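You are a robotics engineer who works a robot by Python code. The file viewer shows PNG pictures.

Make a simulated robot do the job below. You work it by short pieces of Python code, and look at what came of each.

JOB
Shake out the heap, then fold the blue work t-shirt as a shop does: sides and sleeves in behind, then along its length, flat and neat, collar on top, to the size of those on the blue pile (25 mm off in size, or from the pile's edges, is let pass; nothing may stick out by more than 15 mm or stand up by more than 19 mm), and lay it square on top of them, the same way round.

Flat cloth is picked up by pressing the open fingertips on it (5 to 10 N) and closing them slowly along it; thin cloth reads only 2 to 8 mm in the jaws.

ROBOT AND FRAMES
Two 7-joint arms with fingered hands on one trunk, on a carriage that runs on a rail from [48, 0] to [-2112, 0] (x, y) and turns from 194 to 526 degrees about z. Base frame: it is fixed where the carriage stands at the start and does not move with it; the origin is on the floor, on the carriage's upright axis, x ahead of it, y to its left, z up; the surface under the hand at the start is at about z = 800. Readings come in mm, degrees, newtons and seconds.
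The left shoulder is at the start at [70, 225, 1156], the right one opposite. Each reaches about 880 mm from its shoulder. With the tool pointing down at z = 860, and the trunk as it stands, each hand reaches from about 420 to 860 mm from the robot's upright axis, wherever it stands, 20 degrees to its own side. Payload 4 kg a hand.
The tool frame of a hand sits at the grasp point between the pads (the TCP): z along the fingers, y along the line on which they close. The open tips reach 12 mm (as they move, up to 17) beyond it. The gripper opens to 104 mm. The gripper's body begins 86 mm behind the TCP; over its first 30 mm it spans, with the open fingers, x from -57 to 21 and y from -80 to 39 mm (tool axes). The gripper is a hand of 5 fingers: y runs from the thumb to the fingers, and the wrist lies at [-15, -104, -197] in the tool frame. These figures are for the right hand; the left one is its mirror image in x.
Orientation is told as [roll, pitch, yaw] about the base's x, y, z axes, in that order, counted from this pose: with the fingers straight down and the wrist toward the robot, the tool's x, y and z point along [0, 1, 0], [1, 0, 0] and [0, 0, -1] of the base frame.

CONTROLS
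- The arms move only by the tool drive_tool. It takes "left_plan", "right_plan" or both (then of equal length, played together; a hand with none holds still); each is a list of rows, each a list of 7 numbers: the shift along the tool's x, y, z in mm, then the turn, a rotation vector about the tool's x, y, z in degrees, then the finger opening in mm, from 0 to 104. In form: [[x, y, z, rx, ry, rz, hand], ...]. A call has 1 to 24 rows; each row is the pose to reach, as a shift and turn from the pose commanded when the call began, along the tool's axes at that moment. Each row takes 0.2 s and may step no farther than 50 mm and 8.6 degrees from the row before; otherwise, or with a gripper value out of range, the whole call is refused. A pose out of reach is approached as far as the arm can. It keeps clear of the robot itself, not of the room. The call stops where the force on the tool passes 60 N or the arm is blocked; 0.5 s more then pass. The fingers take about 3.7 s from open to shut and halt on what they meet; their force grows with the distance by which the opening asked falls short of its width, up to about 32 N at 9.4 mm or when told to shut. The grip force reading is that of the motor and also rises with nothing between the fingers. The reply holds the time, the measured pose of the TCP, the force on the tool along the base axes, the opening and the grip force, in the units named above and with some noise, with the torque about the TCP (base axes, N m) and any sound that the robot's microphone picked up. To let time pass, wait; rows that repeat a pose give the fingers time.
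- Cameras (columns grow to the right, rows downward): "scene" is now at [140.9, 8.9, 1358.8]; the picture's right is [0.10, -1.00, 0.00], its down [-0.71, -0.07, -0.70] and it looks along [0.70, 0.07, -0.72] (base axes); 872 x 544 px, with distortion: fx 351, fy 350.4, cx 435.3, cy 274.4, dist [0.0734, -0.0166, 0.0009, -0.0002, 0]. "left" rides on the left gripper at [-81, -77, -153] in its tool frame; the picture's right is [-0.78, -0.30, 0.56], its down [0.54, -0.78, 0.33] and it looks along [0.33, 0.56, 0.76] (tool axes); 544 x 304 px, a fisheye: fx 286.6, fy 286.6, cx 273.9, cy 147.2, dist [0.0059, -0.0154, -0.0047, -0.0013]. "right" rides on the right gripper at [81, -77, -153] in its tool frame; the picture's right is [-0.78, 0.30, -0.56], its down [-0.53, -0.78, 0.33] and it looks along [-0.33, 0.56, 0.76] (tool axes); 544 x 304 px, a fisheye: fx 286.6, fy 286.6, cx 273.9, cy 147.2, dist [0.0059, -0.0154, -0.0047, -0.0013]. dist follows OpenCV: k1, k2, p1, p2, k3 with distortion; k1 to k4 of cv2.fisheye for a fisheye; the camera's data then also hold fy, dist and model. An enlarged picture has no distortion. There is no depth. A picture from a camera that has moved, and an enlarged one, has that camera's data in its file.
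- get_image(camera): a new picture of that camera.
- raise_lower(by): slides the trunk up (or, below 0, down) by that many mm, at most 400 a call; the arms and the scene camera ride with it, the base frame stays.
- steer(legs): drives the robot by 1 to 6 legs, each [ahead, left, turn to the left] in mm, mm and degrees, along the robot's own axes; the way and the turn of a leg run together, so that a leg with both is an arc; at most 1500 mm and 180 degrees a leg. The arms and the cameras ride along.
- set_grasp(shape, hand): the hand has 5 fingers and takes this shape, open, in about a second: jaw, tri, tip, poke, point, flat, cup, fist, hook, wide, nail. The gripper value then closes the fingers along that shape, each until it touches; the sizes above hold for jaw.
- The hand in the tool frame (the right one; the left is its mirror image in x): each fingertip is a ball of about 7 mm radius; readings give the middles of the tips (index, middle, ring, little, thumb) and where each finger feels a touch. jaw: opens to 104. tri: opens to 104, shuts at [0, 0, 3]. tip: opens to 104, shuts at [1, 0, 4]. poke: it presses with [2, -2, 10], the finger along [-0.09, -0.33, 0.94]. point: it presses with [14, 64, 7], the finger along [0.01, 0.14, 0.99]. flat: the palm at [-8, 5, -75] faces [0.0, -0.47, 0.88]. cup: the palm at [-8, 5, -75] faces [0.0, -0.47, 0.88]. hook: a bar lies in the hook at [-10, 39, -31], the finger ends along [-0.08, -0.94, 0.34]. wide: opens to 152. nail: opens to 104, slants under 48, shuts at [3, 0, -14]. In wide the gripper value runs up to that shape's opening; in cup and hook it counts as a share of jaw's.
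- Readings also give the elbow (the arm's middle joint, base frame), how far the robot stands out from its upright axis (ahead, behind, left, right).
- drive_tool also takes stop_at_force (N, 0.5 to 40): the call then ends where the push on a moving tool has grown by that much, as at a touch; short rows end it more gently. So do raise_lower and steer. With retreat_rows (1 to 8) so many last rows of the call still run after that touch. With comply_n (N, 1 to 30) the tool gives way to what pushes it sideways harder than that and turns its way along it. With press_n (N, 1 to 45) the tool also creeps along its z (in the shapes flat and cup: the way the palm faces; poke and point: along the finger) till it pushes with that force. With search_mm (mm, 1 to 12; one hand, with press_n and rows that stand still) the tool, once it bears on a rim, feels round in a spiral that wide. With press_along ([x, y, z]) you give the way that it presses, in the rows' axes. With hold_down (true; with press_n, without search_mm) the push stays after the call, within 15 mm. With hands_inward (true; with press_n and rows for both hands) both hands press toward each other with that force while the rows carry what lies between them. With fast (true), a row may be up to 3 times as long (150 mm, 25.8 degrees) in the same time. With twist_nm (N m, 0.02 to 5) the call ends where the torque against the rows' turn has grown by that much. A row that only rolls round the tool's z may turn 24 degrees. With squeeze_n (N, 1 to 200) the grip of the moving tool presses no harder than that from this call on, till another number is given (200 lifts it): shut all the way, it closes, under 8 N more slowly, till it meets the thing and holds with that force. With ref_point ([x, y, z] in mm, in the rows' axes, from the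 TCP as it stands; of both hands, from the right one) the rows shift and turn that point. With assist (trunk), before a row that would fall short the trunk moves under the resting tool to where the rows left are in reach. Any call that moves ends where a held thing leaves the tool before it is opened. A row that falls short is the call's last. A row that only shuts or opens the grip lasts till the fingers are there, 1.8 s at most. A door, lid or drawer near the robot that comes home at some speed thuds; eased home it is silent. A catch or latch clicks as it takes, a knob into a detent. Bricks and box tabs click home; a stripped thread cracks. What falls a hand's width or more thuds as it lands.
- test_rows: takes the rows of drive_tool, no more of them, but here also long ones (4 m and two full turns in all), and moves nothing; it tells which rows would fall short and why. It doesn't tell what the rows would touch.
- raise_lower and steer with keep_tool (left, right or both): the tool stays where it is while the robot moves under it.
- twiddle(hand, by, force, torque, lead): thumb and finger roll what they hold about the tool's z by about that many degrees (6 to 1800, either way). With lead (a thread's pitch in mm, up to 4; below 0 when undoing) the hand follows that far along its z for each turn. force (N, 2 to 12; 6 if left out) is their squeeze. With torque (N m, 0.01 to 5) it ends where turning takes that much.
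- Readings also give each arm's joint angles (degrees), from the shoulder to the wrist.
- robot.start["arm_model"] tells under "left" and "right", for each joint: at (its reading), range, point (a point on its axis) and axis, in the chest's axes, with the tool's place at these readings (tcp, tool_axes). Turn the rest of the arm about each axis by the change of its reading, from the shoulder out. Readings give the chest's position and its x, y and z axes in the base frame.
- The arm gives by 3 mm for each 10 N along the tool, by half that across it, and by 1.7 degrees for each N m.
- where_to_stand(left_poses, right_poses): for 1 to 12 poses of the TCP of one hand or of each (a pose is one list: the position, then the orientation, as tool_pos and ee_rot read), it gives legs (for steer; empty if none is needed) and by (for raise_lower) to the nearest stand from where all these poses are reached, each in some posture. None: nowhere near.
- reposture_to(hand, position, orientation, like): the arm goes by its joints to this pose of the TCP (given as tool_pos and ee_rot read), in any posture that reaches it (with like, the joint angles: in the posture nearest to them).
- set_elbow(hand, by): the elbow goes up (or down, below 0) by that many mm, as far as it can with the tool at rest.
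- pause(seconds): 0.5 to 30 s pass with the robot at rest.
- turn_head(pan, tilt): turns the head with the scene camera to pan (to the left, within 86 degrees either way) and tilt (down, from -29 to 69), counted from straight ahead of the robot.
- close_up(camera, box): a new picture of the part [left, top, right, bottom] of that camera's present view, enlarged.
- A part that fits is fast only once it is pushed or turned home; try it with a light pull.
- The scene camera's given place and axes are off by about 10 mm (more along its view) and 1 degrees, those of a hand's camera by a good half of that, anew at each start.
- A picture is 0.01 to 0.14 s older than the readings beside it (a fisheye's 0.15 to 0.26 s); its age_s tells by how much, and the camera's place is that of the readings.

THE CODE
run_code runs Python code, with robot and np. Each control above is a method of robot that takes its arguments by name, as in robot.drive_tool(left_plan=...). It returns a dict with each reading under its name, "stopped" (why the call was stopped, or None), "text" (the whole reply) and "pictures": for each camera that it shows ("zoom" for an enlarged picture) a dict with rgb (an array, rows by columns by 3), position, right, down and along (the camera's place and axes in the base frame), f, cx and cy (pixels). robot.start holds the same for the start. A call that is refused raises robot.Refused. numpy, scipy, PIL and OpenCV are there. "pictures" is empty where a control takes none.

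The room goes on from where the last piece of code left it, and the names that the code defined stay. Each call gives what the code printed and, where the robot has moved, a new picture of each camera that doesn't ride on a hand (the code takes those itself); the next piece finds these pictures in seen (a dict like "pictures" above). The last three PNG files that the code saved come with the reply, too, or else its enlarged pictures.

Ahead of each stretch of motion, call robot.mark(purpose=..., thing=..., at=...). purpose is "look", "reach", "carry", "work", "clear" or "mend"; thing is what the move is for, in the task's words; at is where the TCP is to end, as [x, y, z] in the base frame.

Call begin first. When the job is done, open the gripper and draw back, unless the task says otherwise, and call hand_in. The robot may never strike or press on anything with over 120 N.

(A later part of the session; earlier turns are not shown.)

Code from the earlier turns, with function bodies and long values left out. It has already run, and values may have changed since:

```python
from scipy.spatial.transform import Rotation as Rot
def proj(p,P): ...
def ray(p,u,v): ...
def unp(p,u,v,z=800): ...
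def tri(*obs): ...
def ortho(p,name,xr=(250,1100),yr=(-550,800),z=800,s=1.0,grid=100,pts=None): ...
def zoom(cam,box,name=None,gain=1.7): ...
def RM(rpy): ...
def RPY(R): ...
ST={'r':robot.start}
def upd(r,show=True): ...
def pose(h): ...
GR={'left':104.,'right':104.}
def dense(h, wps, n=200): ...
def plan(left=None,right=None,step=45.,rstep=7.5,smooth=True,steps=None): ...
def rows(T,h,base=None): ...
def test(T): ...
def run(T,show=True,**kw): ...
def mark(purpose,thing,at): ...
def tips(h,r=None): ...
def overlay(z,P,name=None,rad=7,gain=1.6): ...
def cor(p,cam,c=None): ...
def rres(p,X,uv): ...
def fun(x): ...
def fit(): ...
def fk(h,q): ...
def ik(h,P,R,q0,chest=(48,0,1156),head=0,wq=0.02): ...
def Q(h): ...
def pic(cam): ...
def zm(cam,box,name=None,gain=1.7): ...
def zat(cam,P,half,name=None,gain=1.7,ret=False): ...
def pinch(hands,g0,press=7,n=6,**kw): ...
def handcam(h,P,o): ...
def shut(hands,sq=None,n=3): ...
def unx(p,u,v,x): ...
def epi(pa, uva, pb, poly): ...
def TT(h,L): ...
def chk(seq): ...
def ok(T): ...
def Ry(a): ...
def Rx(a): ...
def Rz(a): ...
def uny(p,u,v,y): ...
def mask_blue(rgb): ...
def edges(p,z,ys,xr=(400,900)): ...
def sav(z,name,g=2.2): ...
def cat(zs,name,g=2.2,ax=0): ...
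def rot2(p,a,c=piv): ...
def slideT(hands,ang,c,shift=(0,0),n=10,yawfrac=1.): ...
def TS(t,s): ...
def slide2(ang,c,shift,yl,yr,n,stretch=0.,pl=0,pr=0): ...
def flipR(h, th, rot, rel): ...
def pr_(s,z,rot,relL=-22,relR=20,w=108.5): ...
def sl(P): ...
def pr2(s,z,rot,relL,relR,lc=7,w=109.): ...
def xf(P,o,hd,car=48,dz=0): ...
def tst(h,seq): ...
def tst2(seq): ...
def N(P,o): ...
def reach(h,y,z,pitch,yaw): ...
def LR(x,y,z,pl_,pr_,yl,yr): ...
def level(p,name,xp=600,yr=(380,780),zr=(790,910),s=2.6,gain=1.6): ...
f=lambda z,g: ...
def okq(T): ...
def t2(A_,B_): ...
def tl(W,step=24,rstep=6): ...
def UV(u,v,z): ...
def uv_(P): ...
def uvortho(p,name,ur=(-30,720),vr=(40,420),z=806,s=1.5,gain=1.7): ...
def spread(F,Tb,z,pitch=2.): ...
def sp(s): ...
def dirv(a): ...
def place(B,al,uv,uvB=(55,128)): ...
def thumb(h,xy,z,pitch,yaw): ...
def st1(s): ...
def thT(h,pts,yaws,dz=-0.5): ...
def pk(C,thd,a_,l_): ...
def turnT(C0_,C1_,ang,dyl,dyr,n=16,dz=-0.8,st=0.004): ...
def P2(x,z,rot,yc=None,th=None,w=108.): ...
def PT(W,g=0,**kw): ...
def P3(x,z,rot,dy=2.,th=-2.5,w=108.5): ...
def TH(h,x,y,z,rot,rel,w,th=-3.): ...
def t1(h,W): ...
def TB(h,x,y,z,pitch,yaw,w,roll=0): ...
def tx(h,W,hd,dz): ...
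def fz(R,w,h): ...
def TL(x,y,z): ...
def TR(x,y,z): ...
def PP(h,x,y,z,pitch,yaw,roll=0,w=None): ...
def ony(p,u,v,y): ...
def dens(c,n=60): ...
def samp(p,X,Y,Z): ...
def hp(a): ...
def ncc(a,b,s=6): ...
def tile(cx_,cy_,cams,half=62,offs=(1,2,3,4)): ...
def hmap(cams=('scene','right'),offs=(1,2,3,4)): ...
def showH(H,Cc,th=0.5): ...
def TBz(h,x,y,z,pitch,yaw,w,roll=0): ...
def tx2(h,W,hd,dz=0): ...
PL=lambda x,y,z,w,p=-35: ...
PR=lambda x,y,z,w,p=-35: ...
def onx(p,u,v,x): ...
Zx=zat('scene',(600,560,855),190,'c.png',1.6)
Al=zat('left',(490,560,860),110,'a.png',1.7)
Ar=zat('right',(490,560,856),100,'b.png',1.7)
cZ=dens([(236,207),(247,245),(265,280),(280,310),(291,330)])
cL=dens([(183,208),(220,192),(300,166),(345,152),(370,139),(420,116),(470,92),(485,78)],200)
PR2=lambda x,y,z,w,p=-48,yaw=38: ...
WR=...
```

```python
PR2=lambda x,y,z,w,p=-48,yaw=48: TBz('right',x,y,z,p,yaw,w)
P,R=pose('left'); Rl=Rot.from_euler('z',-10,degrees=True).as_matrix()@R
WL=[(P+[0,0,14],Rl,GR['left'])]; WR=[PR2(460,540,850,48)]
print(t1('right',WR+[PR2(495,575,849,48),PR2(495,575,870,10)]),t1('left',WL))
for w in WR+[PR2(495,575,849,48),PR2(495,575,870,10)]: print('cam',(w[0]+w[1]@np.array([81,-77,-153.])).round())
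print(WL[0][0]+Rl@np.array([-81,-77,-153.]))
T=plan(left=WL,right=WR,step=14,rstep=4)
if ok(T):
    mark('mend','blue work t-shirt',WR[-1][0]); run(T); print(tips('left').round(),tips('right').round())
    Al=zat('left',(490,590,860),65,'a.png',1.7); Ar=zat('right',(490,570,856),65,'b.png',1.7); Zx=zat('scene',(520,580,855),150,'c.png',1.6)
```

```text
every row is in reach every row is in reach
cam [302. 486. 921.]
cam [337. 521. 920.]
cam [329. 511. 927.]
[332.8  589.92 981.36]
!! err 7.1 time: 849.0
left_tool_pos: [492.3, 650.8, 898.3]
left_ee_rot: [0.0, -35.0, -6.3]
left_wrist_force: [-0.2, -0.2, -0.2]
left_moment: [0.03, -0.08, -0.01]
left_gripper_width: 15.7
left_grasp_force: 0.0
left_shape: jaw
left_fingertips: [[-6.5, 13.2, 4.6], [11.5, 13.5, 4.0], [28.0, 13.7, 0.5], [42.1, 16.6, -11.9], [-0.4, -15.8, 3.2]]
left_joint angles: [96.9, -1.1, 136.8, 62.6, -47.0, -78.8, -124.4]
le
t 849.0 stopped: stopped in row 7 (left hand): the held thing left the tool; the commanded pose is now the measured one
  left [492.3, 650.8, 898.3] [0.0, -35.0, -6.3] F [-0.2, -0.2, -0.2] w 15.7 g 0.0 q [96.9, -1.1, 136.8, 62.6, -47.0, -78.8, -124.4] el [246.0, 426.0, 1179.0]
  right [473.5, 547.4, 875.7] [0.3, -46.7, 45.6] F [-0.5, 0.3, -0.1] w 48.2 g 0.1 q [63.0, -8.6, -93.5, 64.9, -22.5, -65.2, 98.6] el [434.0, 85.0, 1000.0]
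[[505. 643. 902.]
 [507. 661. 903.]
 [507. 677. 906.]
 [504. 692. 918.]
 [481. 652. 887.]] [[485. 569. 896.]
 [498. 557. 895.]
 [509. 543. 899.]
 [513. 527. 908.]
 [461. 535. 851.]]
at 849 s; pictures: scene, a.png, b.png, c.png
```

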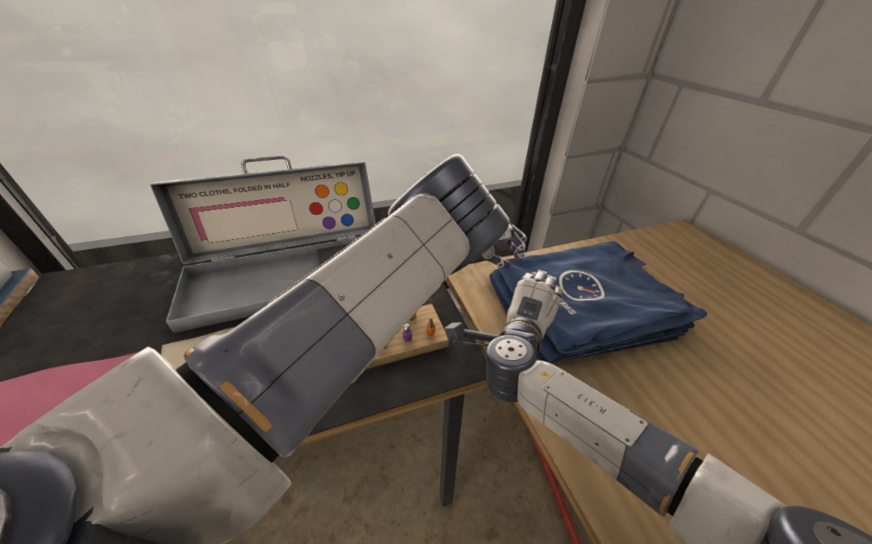

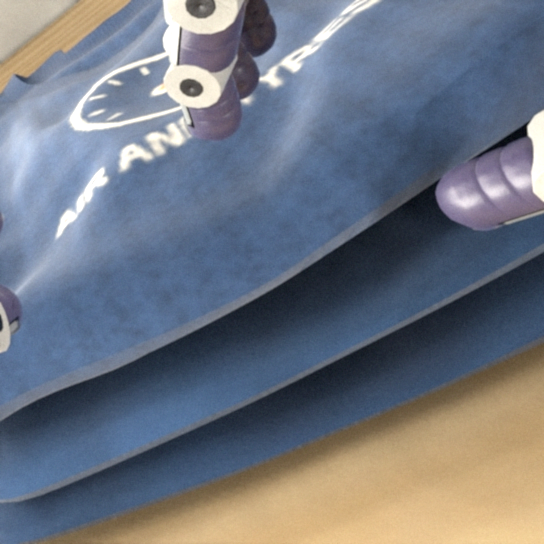

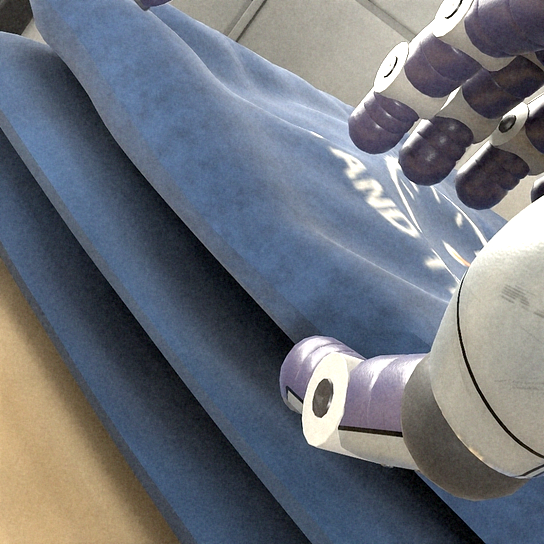

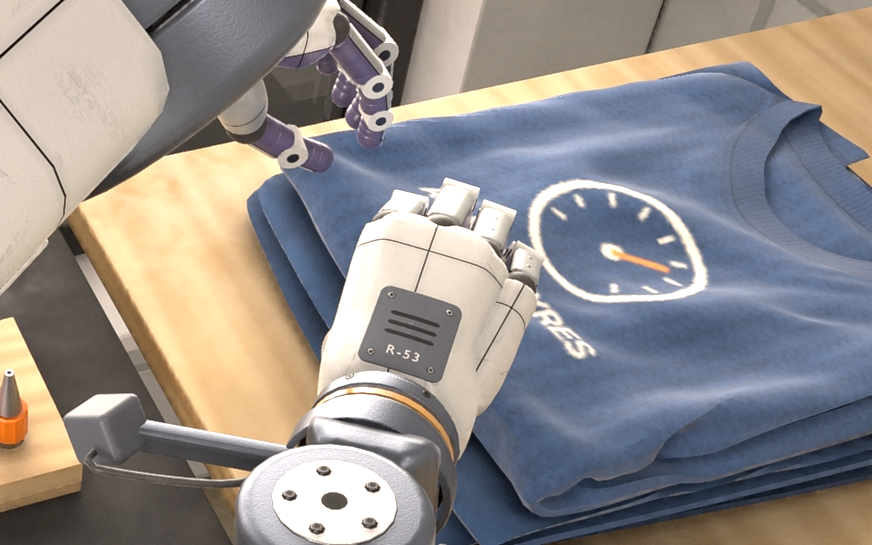

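```python
cL=dens([(0,420),(60,388),(130,362),(200,322),(290,275),(370,222),(440,180),(530,125)],200)
cZ=dens([(279,160),(295,185),(312,225),(330,255),(345,280)],100)
cZ2=dens([(478,425),(500,470),(525,505),(537,515)],50)
for u,v in [(45,35),(75,75),(105,125),(150,185),(200,245),(250,298),(290,338)]:
    b=min(((sum(tri((Ar,u,v),(Zx,*a))[1]),tuple(a)) for a in cZ)); X=tri((Ar,u,v),(Zx,*b[1]))[0]
    b2=min(((sum(tri((Ar,u,v),(Al,*a))[1]),tuple(a)) for a in cL)); X2=tri((Ar,u,v),(Al,*b2[1]))[0]
    print(X.round(),round(b[0],1),X2.round(),round(b2[0],1),onx(Ar,u,v,477).round())
print([onx(Al,u,v,477).round().tolist() for u,v in [(0,420),(60,388),(130,362),(200,322),(290,275),(370,222),(440,180),(530,125)]])
print(Al['position'],Ar['position'])
Al=zat('left',(490,520,856),90,'a.png',1.7); Ar=zat('right',(490,660,856),45,'b.png',1.7)
```

```text
[483. 678. 851.] 0.2 [485. 679. 851.] 1.4 [477. 672. 853.]
[478. 653. 851.] 0.2 [491. 665. 846.] 0.2 [477. 652. 851.]
[476. 631. 848.] 0.0 [489. 642. 842.] 0.0 [477. 632. 848.]
[474. 606. 847.] 0.2 [487. 615. 841.] 0.0 [477. 608. 845.]
[469. 585. 852.] 13.6 [486. 589. 840.] 0.2 [477. 584. 844.]
[457. 566. 863.] 28.0 [484. 566. 842.] 0.2 [477. 564. 845.]
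[447. 552. 872.] 37.0 [483. 551. 842.] 0.2 [477. 549. 845.]
[[477.0, 674.0, 858.0], [477.0, 652.0, 856.0], [477.0, 630.0, 851.0], [477.0, 606.0, 850.0], [477.0, 578.0, 847.0], [477.0, 553.0, 848.0], [477.0, 533.0, 848.0], [477.0, 509.0, 847.0]]
[331.96 590.38 977.81] [303.48 489.14 923.56]
at 849 s; pictures: a.png, b.png
```

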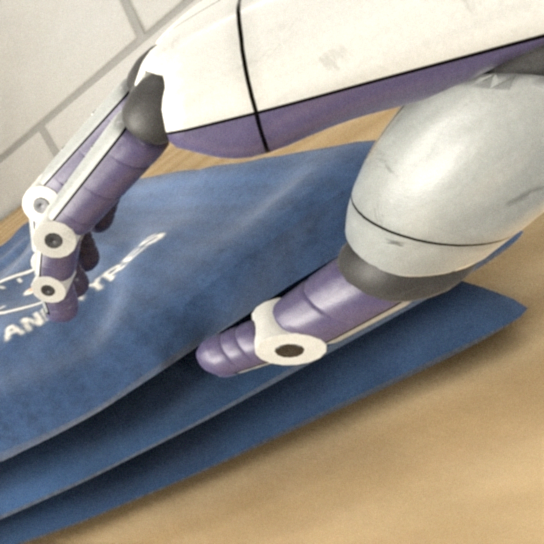

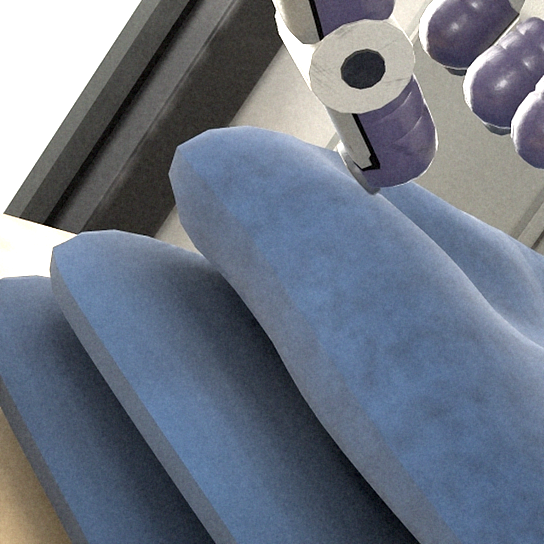

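```python
PL2=lambda x,y,z,w,p=-35,yaw=-6: TBz('left',x,y,z,p,yaw,w)
WL=[PL2(460,648,875,32),PL2(460,648,848,32),PL2(468,647,848,30),PL2(481,646,848,14)]
mark('mend','blue work t-shirt',WL[-1][0])
T=plan(left=WL,steps=[12,10,4,2.5],smooth=False)
if ok(T):
    run(T,False); print(tips('left').round(),ST['r']['left_wrist_force'])
    shut(['left'],9,2); print(tips('left').round())
    Al=zat('left',(490,640,860),55,'a.png',1.7); Ar=zat('right',(490,640,856),55,'b.png',1.7)
```

```text
[[503. 637. 865.]
 [506. 654. 866.]
 [506. 672. 866.]
 [501. 688. 878.]
 [487. 643. 857.]] [-0.3, -0.5, 0.5]
t 853.0 stopped: None
  left [491.5, 645.0, 860.0] [0.1, -35.1, -6.3] F [-0.1, -0.6, 0.9] w 13.2 g 8.7 q [92.2, -0.8, 137.1, 60.2, -44.0, -78.4, -126.5] el [247.0, 427.0, 1151.0]
  right [473.5, 547.0, 875.5] [0.4, -46.8, 45.5] F [-0.5, 0.5, -0.3] w 48.2 g 0.0 q [63.0, -8.6, -93.5, 64.9, -22.6, -65.2, 98.7] el [434.0, 84.0, 1000.0]
[[503. 639. 865.]
 [505. 655. 866.]
 [502. 671. 865.]
 [498. 686. 877.]
 [486. 643. 855.]]
at 854 s; pictures: scene, a.png, b.png
```

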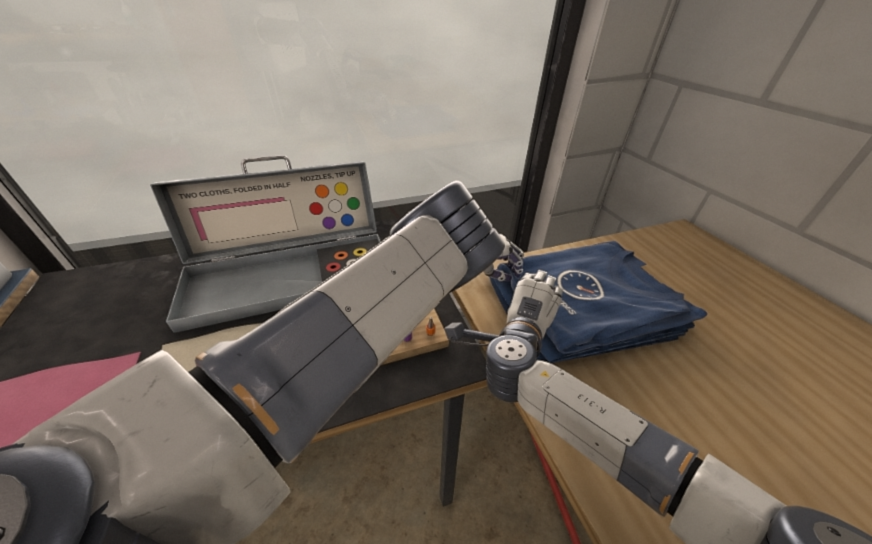

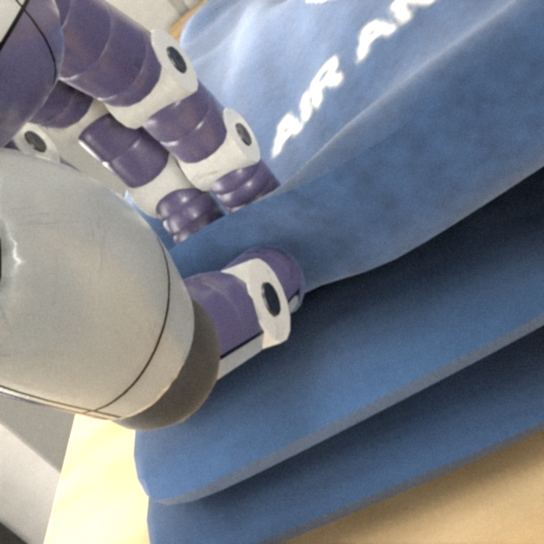

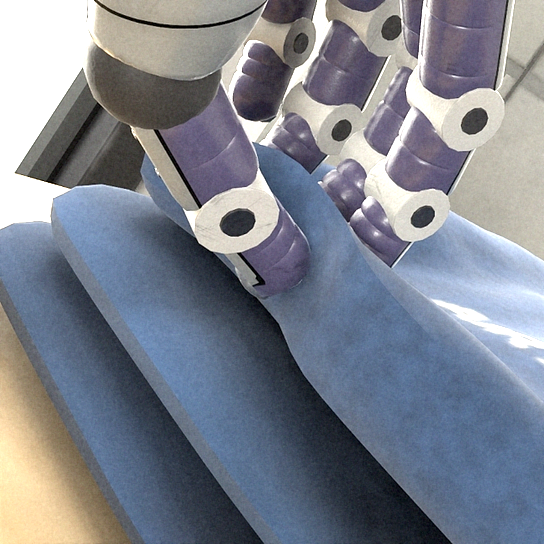

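```python
P,R=pose('left')
mark('mend','blue work t-shirt',P+[4,0,42])
run(plan(left=[(P+[4,0,42],R,0)],step=7,smooth=False)); print(tips('left').round())
Al=zat('left',(490,580,860),65,'a.png',1.7); Ar=zat('right',(490,590,862),65,'b.png',1.7); Zx=zat('scene',(520,580,855),150,'c.png',1.6)
```

```text
t 855.3 stopped: None
  left [495.9, 644.6, 900.8] [0.0, -35.0, -6.2] F [0.3, -0.6, -0.9] w 12.6 g 9.1 q [98.3, -1.3, 138.8, 63.9, -48.3, -77.8, -125.4] el [247.0, 424.0, 1186.0]
  right [473.6, 547.2, 875.4] [0.4, -46.7, 45.5] F [-0.3, 0.7, -0.4] w 48.2 g 0.1 q [63.0, -8.6, -93.5, 64.9, -22.6, -65.2, 98.7] el [434.0, 84.0, 1000.0]
[[508. 637. 906.]
 [509. 654. 906.]
 [506. 671. 906.]
 [502. 686. 917.]
 [491. 643. 896.]]
at 856 s; pictures: scene, a.png, b.png, c.png
```

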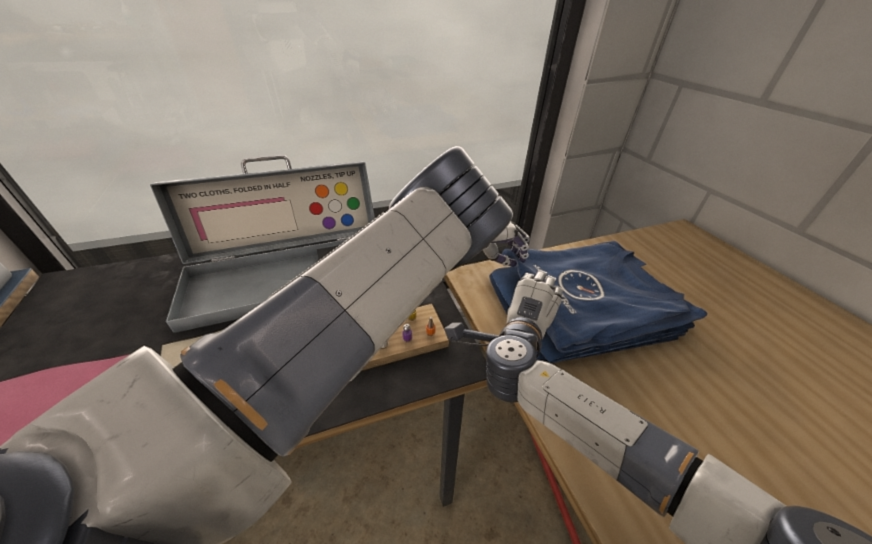

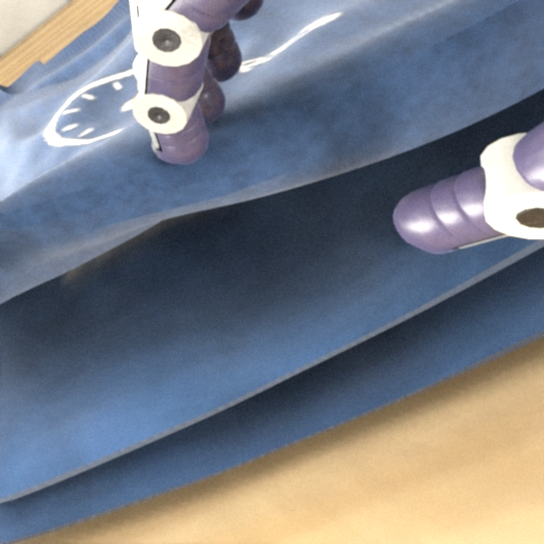

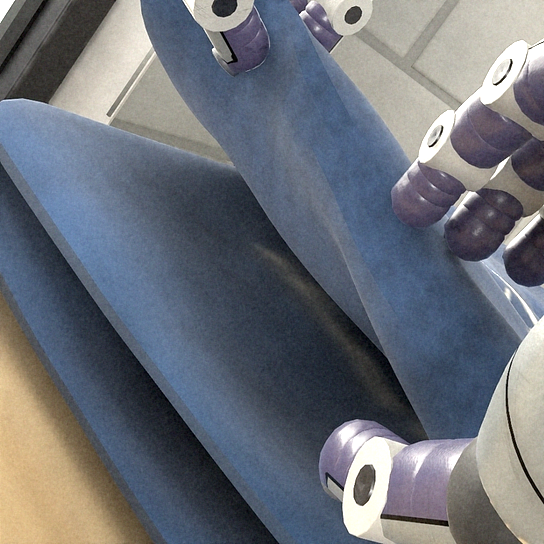

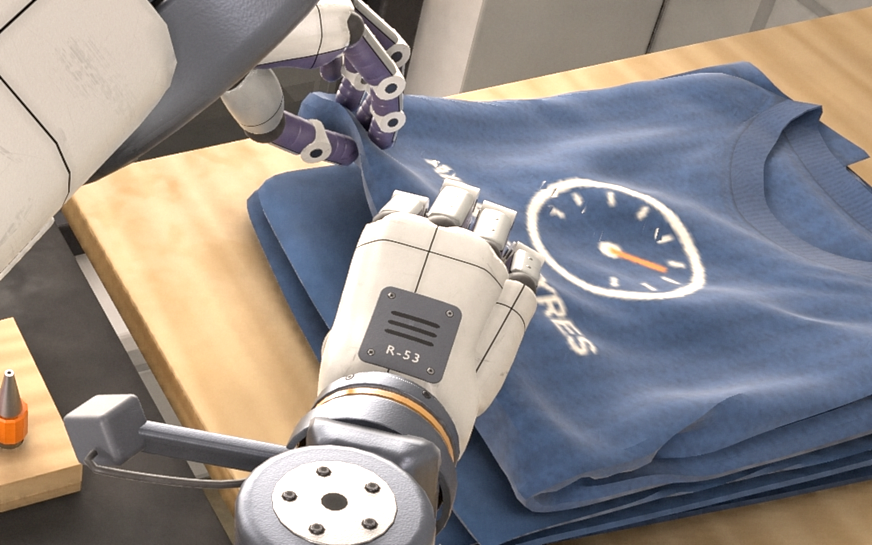

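```python
cL=dens([(0,262),(80,232),(160,215),(270,195),(380,162),(460,128),(540,92)],200)
for u,v in [(300,190),(350,270),(380,340),(410,405),(430,435)]:
    b2=min(((sum(tri((Ar,u,v),(Al,*a))[1]),tuple(a)) for a in cL)); X2=tri((Ar,u,v),(Al,*b2[1]))[0]
    print(X2.round(),round(b2[0],1),onx(Ar,u,v,490).round())
WR=[PR2(468,545,849,72),PR2(505,575,849,72)]
T=plan(right=WR,steps=[3,7],smooth=False)
if ok(T):
    mark('reach','blue work t-shirt',WR[-1][0]); run(T); print(tips('right').round())
    Al=zat('left',(495,580,865),65,'a.png',1.7); Ar=zat('right',(495,590,865),65,'b.png',1.7); Zx=zat('scene',(520,580,855),150,'c.png',1.6)
```

```text
[530. 623. 867.] 0.0 [490. 599. 877.]
[492. 575. 870.] 0.0 [490. 574. 871.]
[484. 554. 865.] 0.0 [490. 556. 863.]
[486. 539. 858.] 0.0 [490. 540. 857.]
[480. 530. 859.] 0.0 [490. 532. 855.]
t 859.3 stopped: None
  left [496.3, 644.5, 901.6] [0.1, -35.0, -6.2] F [0.3, -0.3, -0.8] w 12.6 g 8.9 q [98.4, -1.4, 138.7, 64.0, -48.3, -77.8, -125.4] el [247.0, 424.0, 1187.0]
  right [523.2, 595.4, 884.7] [0.2, -47.8, 47.7] F [-0.3, 0.7, -0.5] w 68.9 g 0.1 q [65.5, -15.4, -91.2, 43.9, -25.0, -49.1, 102.8] el [409.0, 115.0, 1018.0]
[[540. 623. 914.]
 [552. 610. 915.]
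 [563. 598. 917.]
 [568. 581. 925.]
 [505. 575. 850.]]
at 859 s; pictures: scene, a.png, b.png, c.png
```

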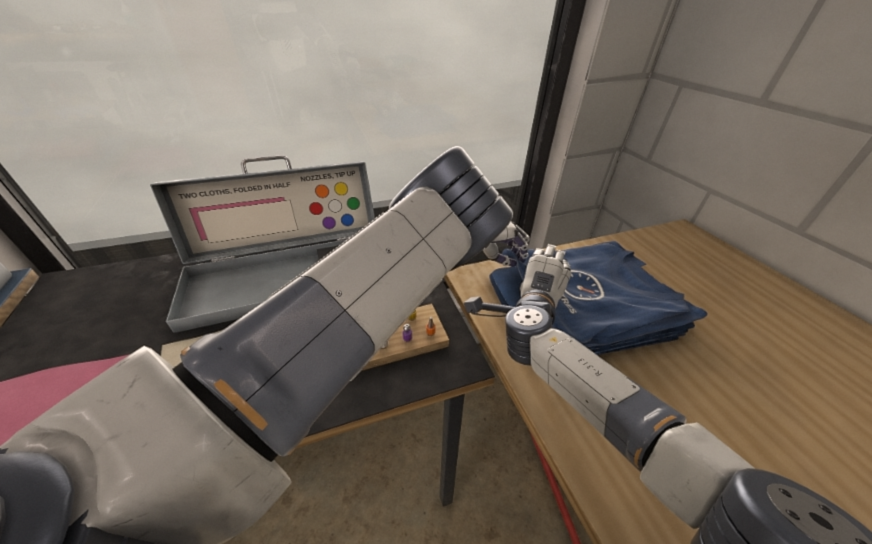

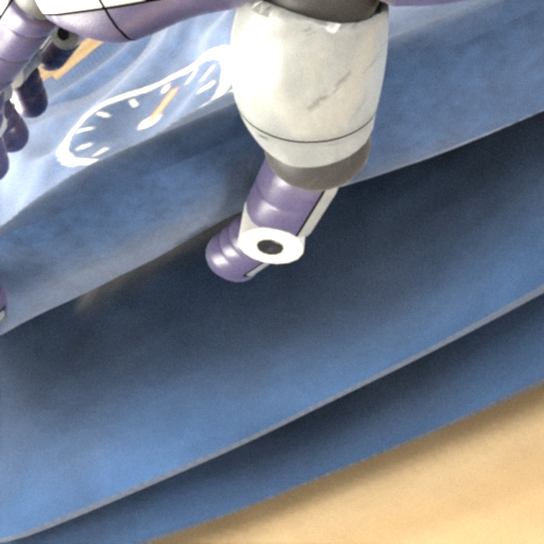

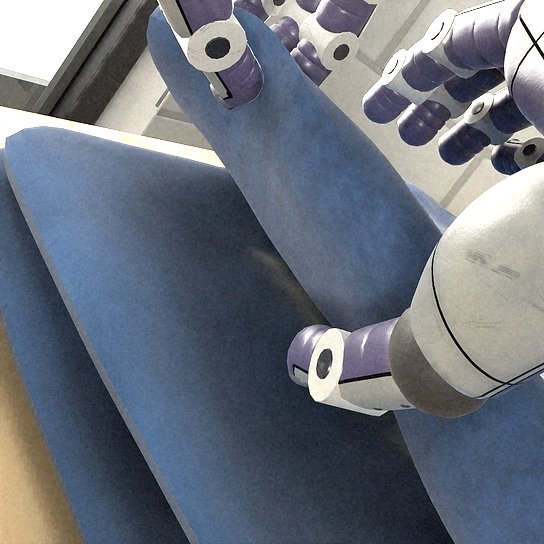

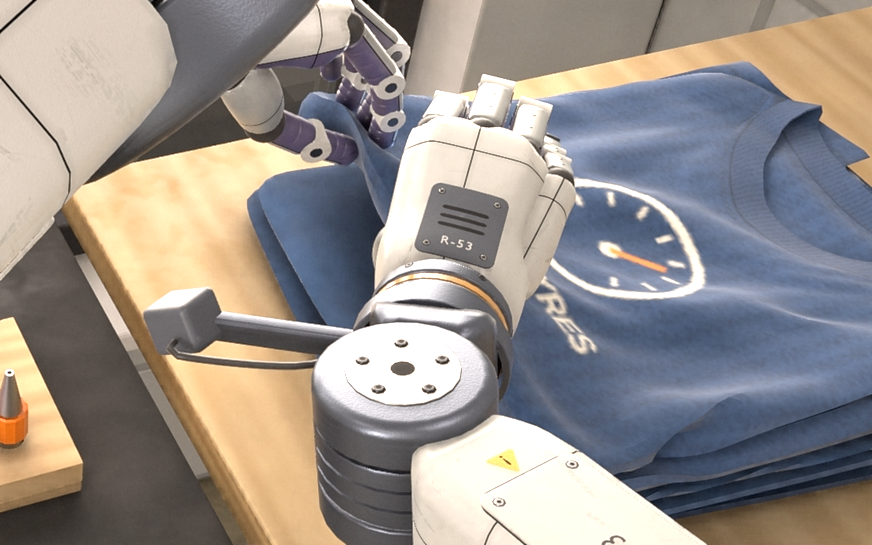

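```python
Al2=zat('left',(500,585,868),40,'a.png',2.0); Ar2=zat('right',(500,585,868),42,'b.png',2.0)
cL=dens([(0,335),(80,290),(130,265),(205,235),(340,187),(420,163),(540,115)],300)
for u,v in [(240,195),(270,243),(300,280),(330,315),(395,420),(420,490),(440,540)]:
    b2=min(((sum(tri((Ar,u,v),(Al,*a))[1]),tuple(a)) for a in cL)); X2=tri((Ar,u,v),(Al,*b2[1]))[0]
    print(X2.round(),round(b2[0],1),onx(Ar,u,v,500).round())
```

```text
[539. 648. 853.] 0.0 [500. 624. 869.]
[551. 631. 844.] 0.2 [500. 605. 866.]
[538. 606. 848.] 0.0 [500. 591. 865.]
[513. 582. 859.] 0.0 [500. 577. 865.]
[493. 547. 862.] 0.0 [500. 548. 859.]
[507. 534. 848.] 0.0 [500. 534. 852.]
[511. 523. 842.] 0.0 [500. 524. 848.]
at 859 s; pictures: a.png, b.png
```

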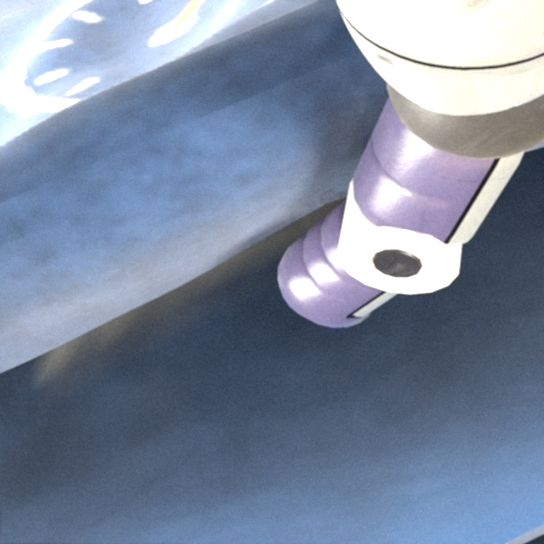

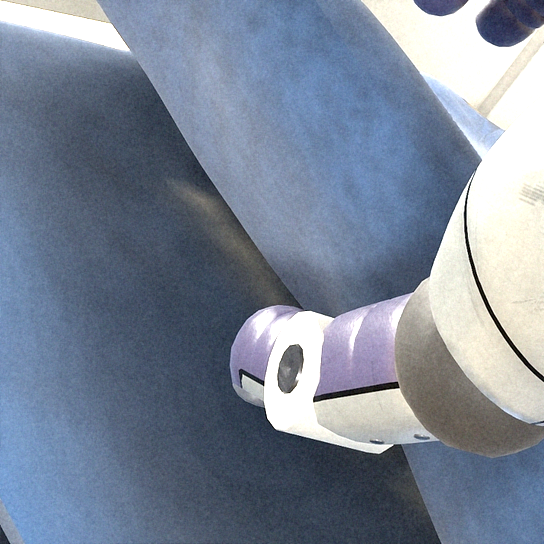

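```python
WR=[PR2(508,574,858,50,-51,46),PR2(509,572,874,30,-54,44)]
T=plan(right=WR,steps=[3,4],rstep=3,smooth=False)
if ok(T):
    mark('reach','blue work t-shirt',WR[-1][0]); run(T); print(tips('right').round())
    Al=zat('left',(500,580,875),55,'a.png',1.7); Ar=zat('right',(500,590,875),55,'b.png',1.7); Zx=zat('scene',(520,580,855),150,'c.png',1.6)
```

```text
t 861.2 stopped: None
  left [496.3, 644.8, 901.4] [0.1, -35.0, -6.2] F [0.5, -0.4, -0.8] w 12.6 g 9.1 q [98.3, -1.3, 138.7, 63.9, -48.3, -77.8, -125.4] el [247.0, 424.0, 1187.0]
  right [516.8, 580.0, 893.8] [0.2, -54.2, 43.9] F [-0.1, 0.6, -0.6] w 32.5 g 0.1 q [64.3, -14.5, -94.1, 48.2, -31.1, -58.6, 107.7] el [410.0, 109.0, 1011.0]
[[525. 595. 909.]
 [536. 583. 910.]
 [545. 568. 911.]
 [557. 559. 934.]
 [508. 574. 874.]]
at 862 s; pictures: scene, a.png, b.png, c.png
```

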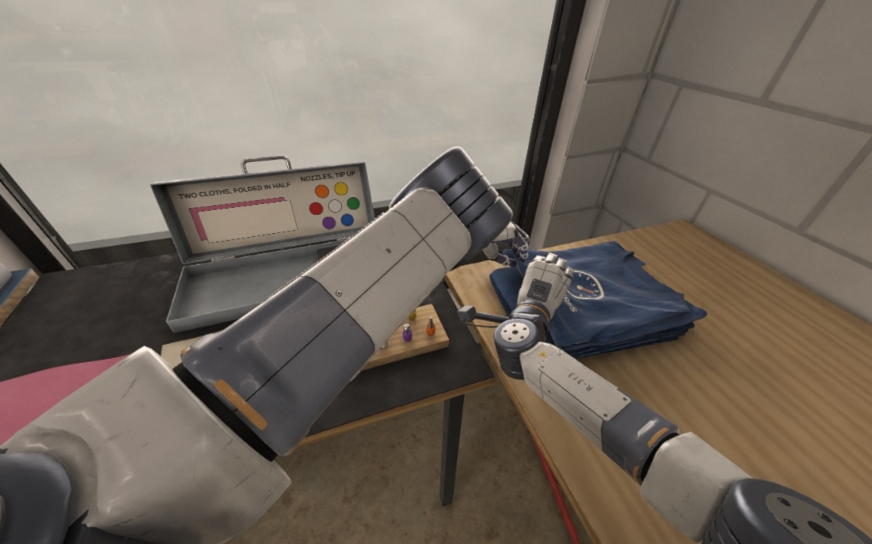

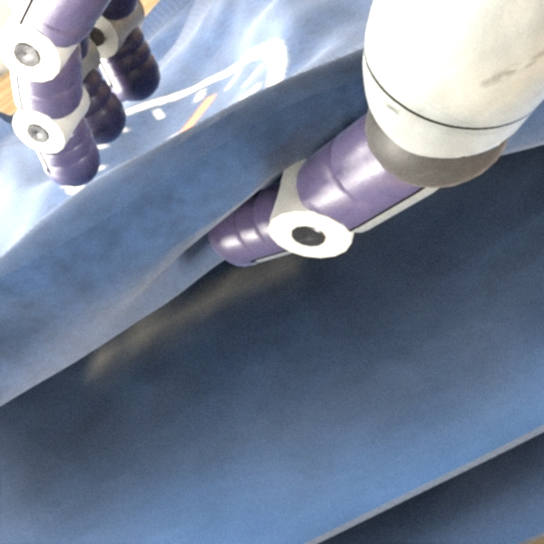

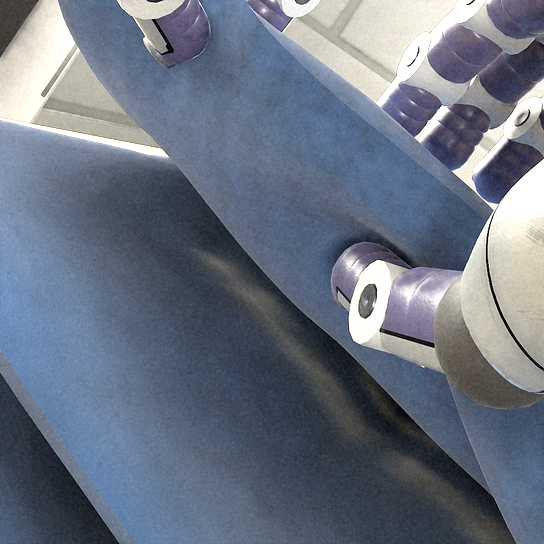

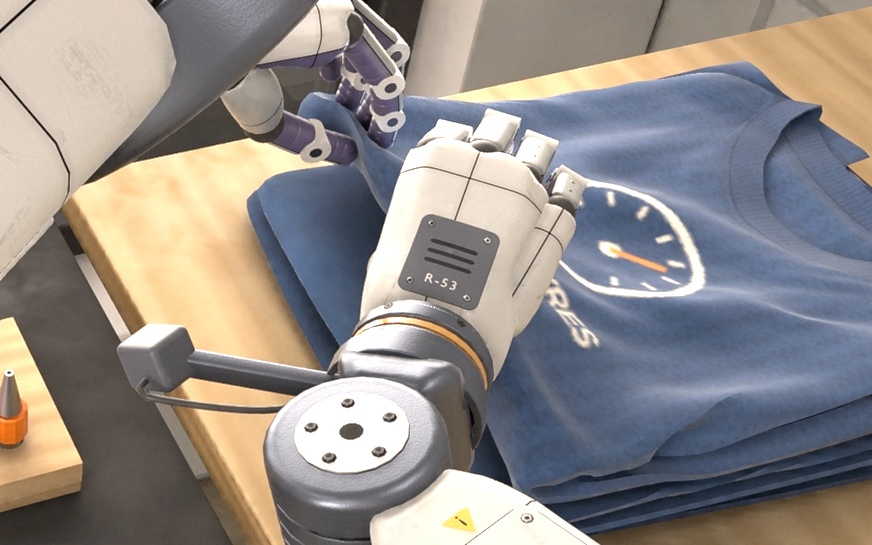

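```python
P,R=pose('left')
WL=[(P+[-18,0,6],R,0)]; WR=[PR2(511,573,872,36,-58,44)]
T=plan(left=WL,right=WR,step=4,rstep=3,smooth=False)
if ok(T):
    mark('work','blue work t-shirt',WL[-1][0]); run(T); print(tips('right').round())
    Al=zat('left',(500,580,880),55,'a.png',1.7); Ar=zat('right',(500,590,880),55,'b.png',1.7); Zx=zat('scene',(620,570,855),200,'c.png',1.6)
```

```text
t 863.8 stopped: None
  left [478.4, 645.1, 907.6] [0.1, -35.0, -6.2] F [1.2, -0.5, -1.0] w 12.6 g 8.6 q [99.8, -1.4, 137.8, 67.9, -48.5, -80.6, -126.7] el [246.0, 423.0, 1196.0]
  right [519.4, 581.2, 896.2] [-0.4, -57.7, 44.5] F [-0.7, 0.8, -0.7] w 36.7 g 0.1 q [63.8, -15.3, -95.6, 45.8, -35.5, -59.1, 111.7] el [406.0, 111.0, 1008.0]
[[527. 597. 915.]
 [539. 586. 915.]
 [548. 570. 918.]
 [552. 553. 927.]
 [511. 573. 874.]]
at 864 s; pictures: scene, a.png, b.png, c.png
```

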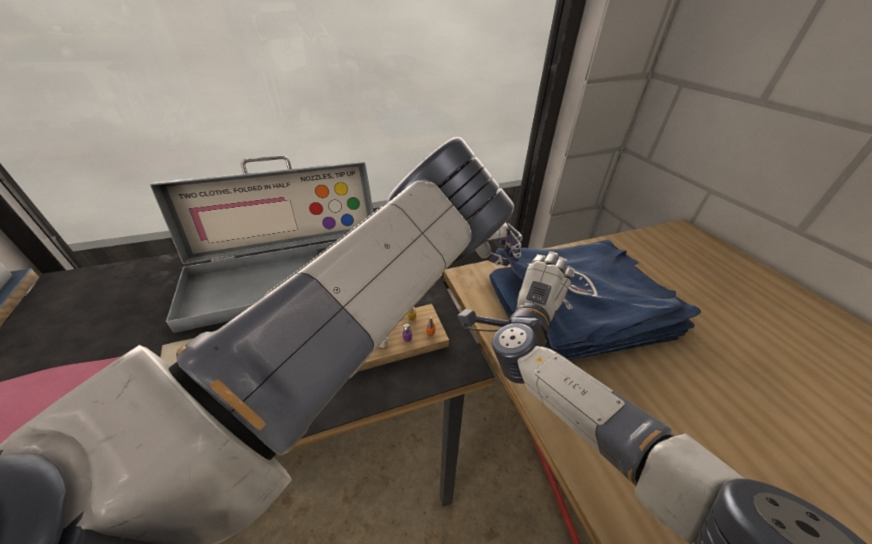

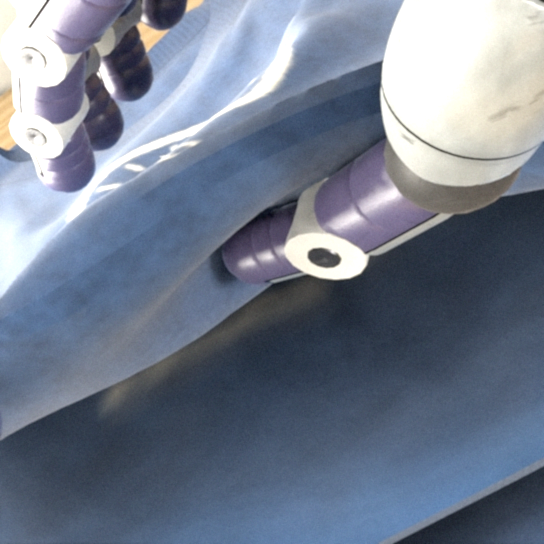

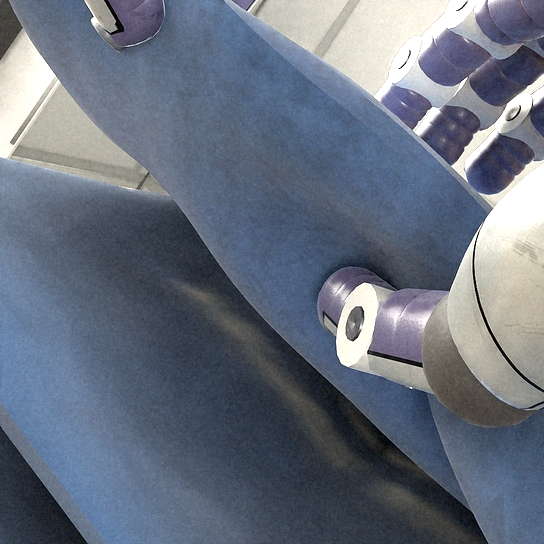

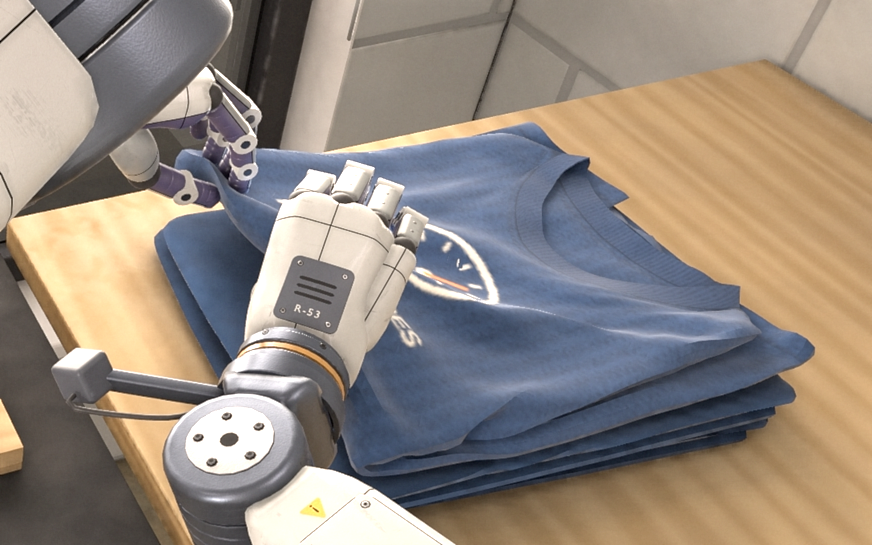

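```python
def far(name='a.png',z=852):
    Z=zat('scene',(740,560,855),150); ortho(Z,name,xr=(600,860),yr=(380,740),z=z,s=2.6,grid=25); return Z
Zf=far()
```

```text
at 864 s; pictures: a.png
```

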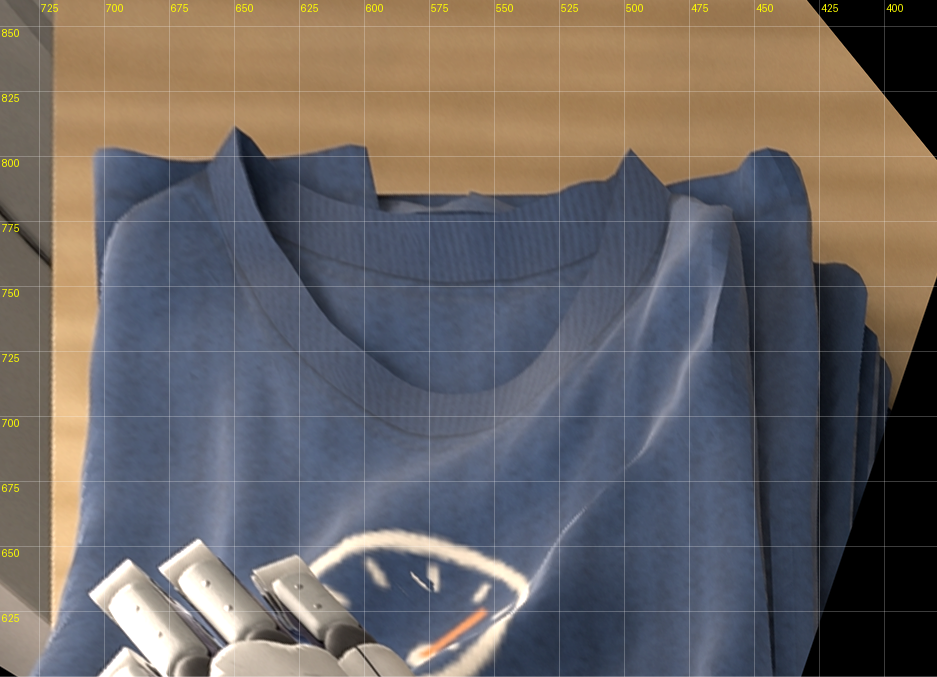

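```python
WR=[PR2(478,545,868,36,-54,42),PR(452,480,866,34)]
T=plan(right=WR,steps=[12,18],rstep=6)
if ok(T):
    mark('reach','blue work t-shirt',WR[-1][0]); run(T); print(tips('right').round())
    Al=zat('left',(490,490,860),75,'a.png',1.7); Ar=zat('right',(490,490,856),65,'b.png',1.7); Zx=zat('scene',(620,570,855),200,'c.png',1.6)
```

```text
t 866.2 stopped: None
  left [478.6, 645.0, 907.3] [0.1, -35.0, -6.2] F [0.4, -0.4, -0.9] w 12.6 g 9.0 q [99.8, -1.4, 137.8, 67.9, -48.5, -80.6, -126.6] el [246.0, 423.0, 1195.0]
  right [469.3, 488.2, 882.7] [0.1, -35.3, 27.2] F [-0.1, 0.3, 0.2] w 34.2 g 0.2 q [61.4, -10.1, -85.8, 71.9, -11.9, -88.9, 90.0] el [424.0, 89.0, 995.0]
[[486. 504. 894.]
 [493. 488. 893.]
 [500. 474. 897.]
 [502. 456. 908.]
 [453. 480. 866.]]
at 866 s; pictures: scene, a.png, b.png, c.png
```

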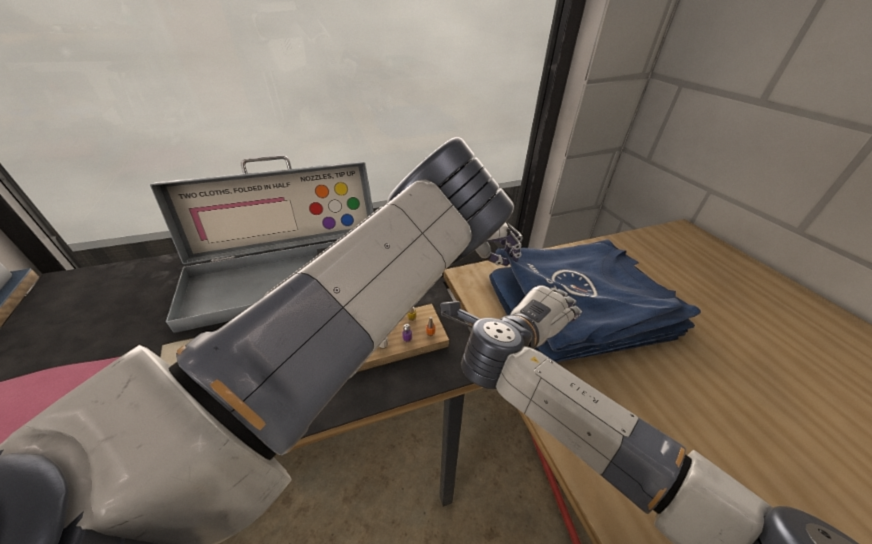

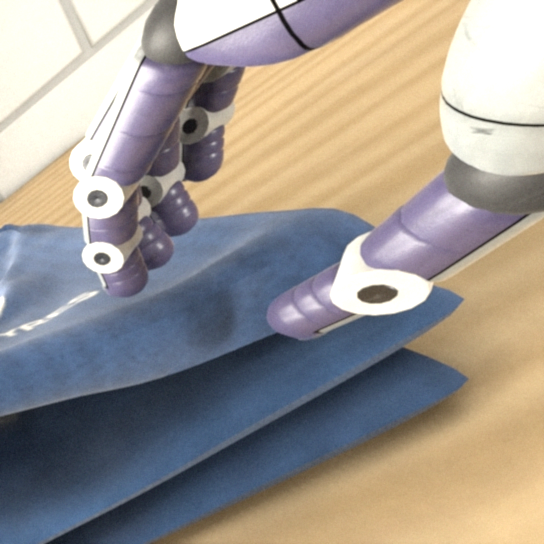

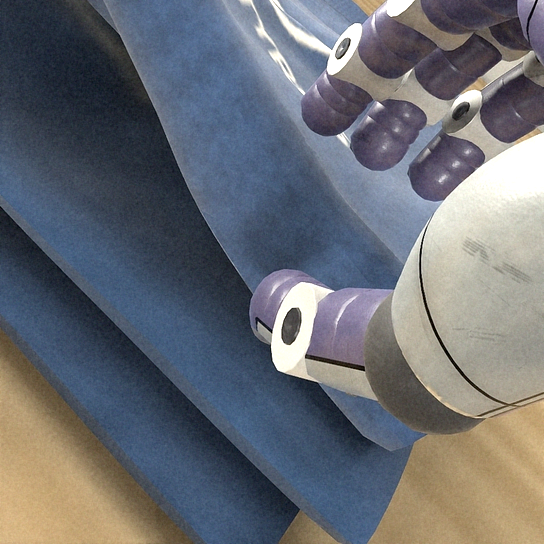

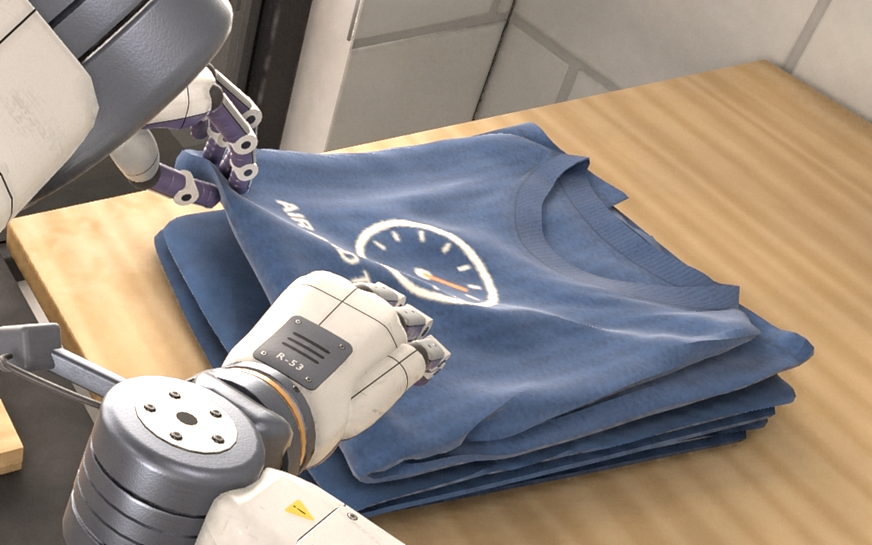

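```python
WR=[PR(460,470,849,32),PR(468,474,849,30),PR(481,480,849,14)]
mark('reach','blue work t-shirt',WR[-1][0])
T=plan(right=WR,steps=[8,4,2.5],smooth=False)
if ok(T):
    run(T,False); print(tips('right').round(),ST['r']['right_wrist_force'])
    shut(['right'],9,2); print(tips('right').round())
    Al=zat('left',(490,490,860),65,'a.png',1.7); Ar=zat('right',(490,490,856),55,'b.png',1.7)
```

```text
[[499. 496. 866.]
 [508. 482. 866.]
 [513. 467. 867.]
 [514. 448. 879.]
 [486. 485. 858.]] [-0.4, 1.0, 0.9]
t 869.7 stopped: None
  left [478.5, 645.0, 907.6] [0.1, -35.0, -6.3] F [0.9, -0.5, -0.8] w 12.6 g 8.8 q [99.8, -1.4, 137.8, 67.9, -48.5, -80.6, -126.7] el [246.0, 423.0, 1196.0]
  right [490.7, 486.0, 861.2] [0.1, -35.3, 26.7] F [-0.4, 1.0, 1.3] w 12.6 g 9.1 q [60.0, -8.9, -85.8, 69.0, -13.2, -85.2, 91.3] el [426.0, 82.0, 987.0]
[[499. 498. 866.]
 [506. 481. 866.]
 [511. 464. 867.]
 [512. 448. 877.]
 [485. 486. 857.]]
at 870 s; pictures: scene, a.png, b.png
```

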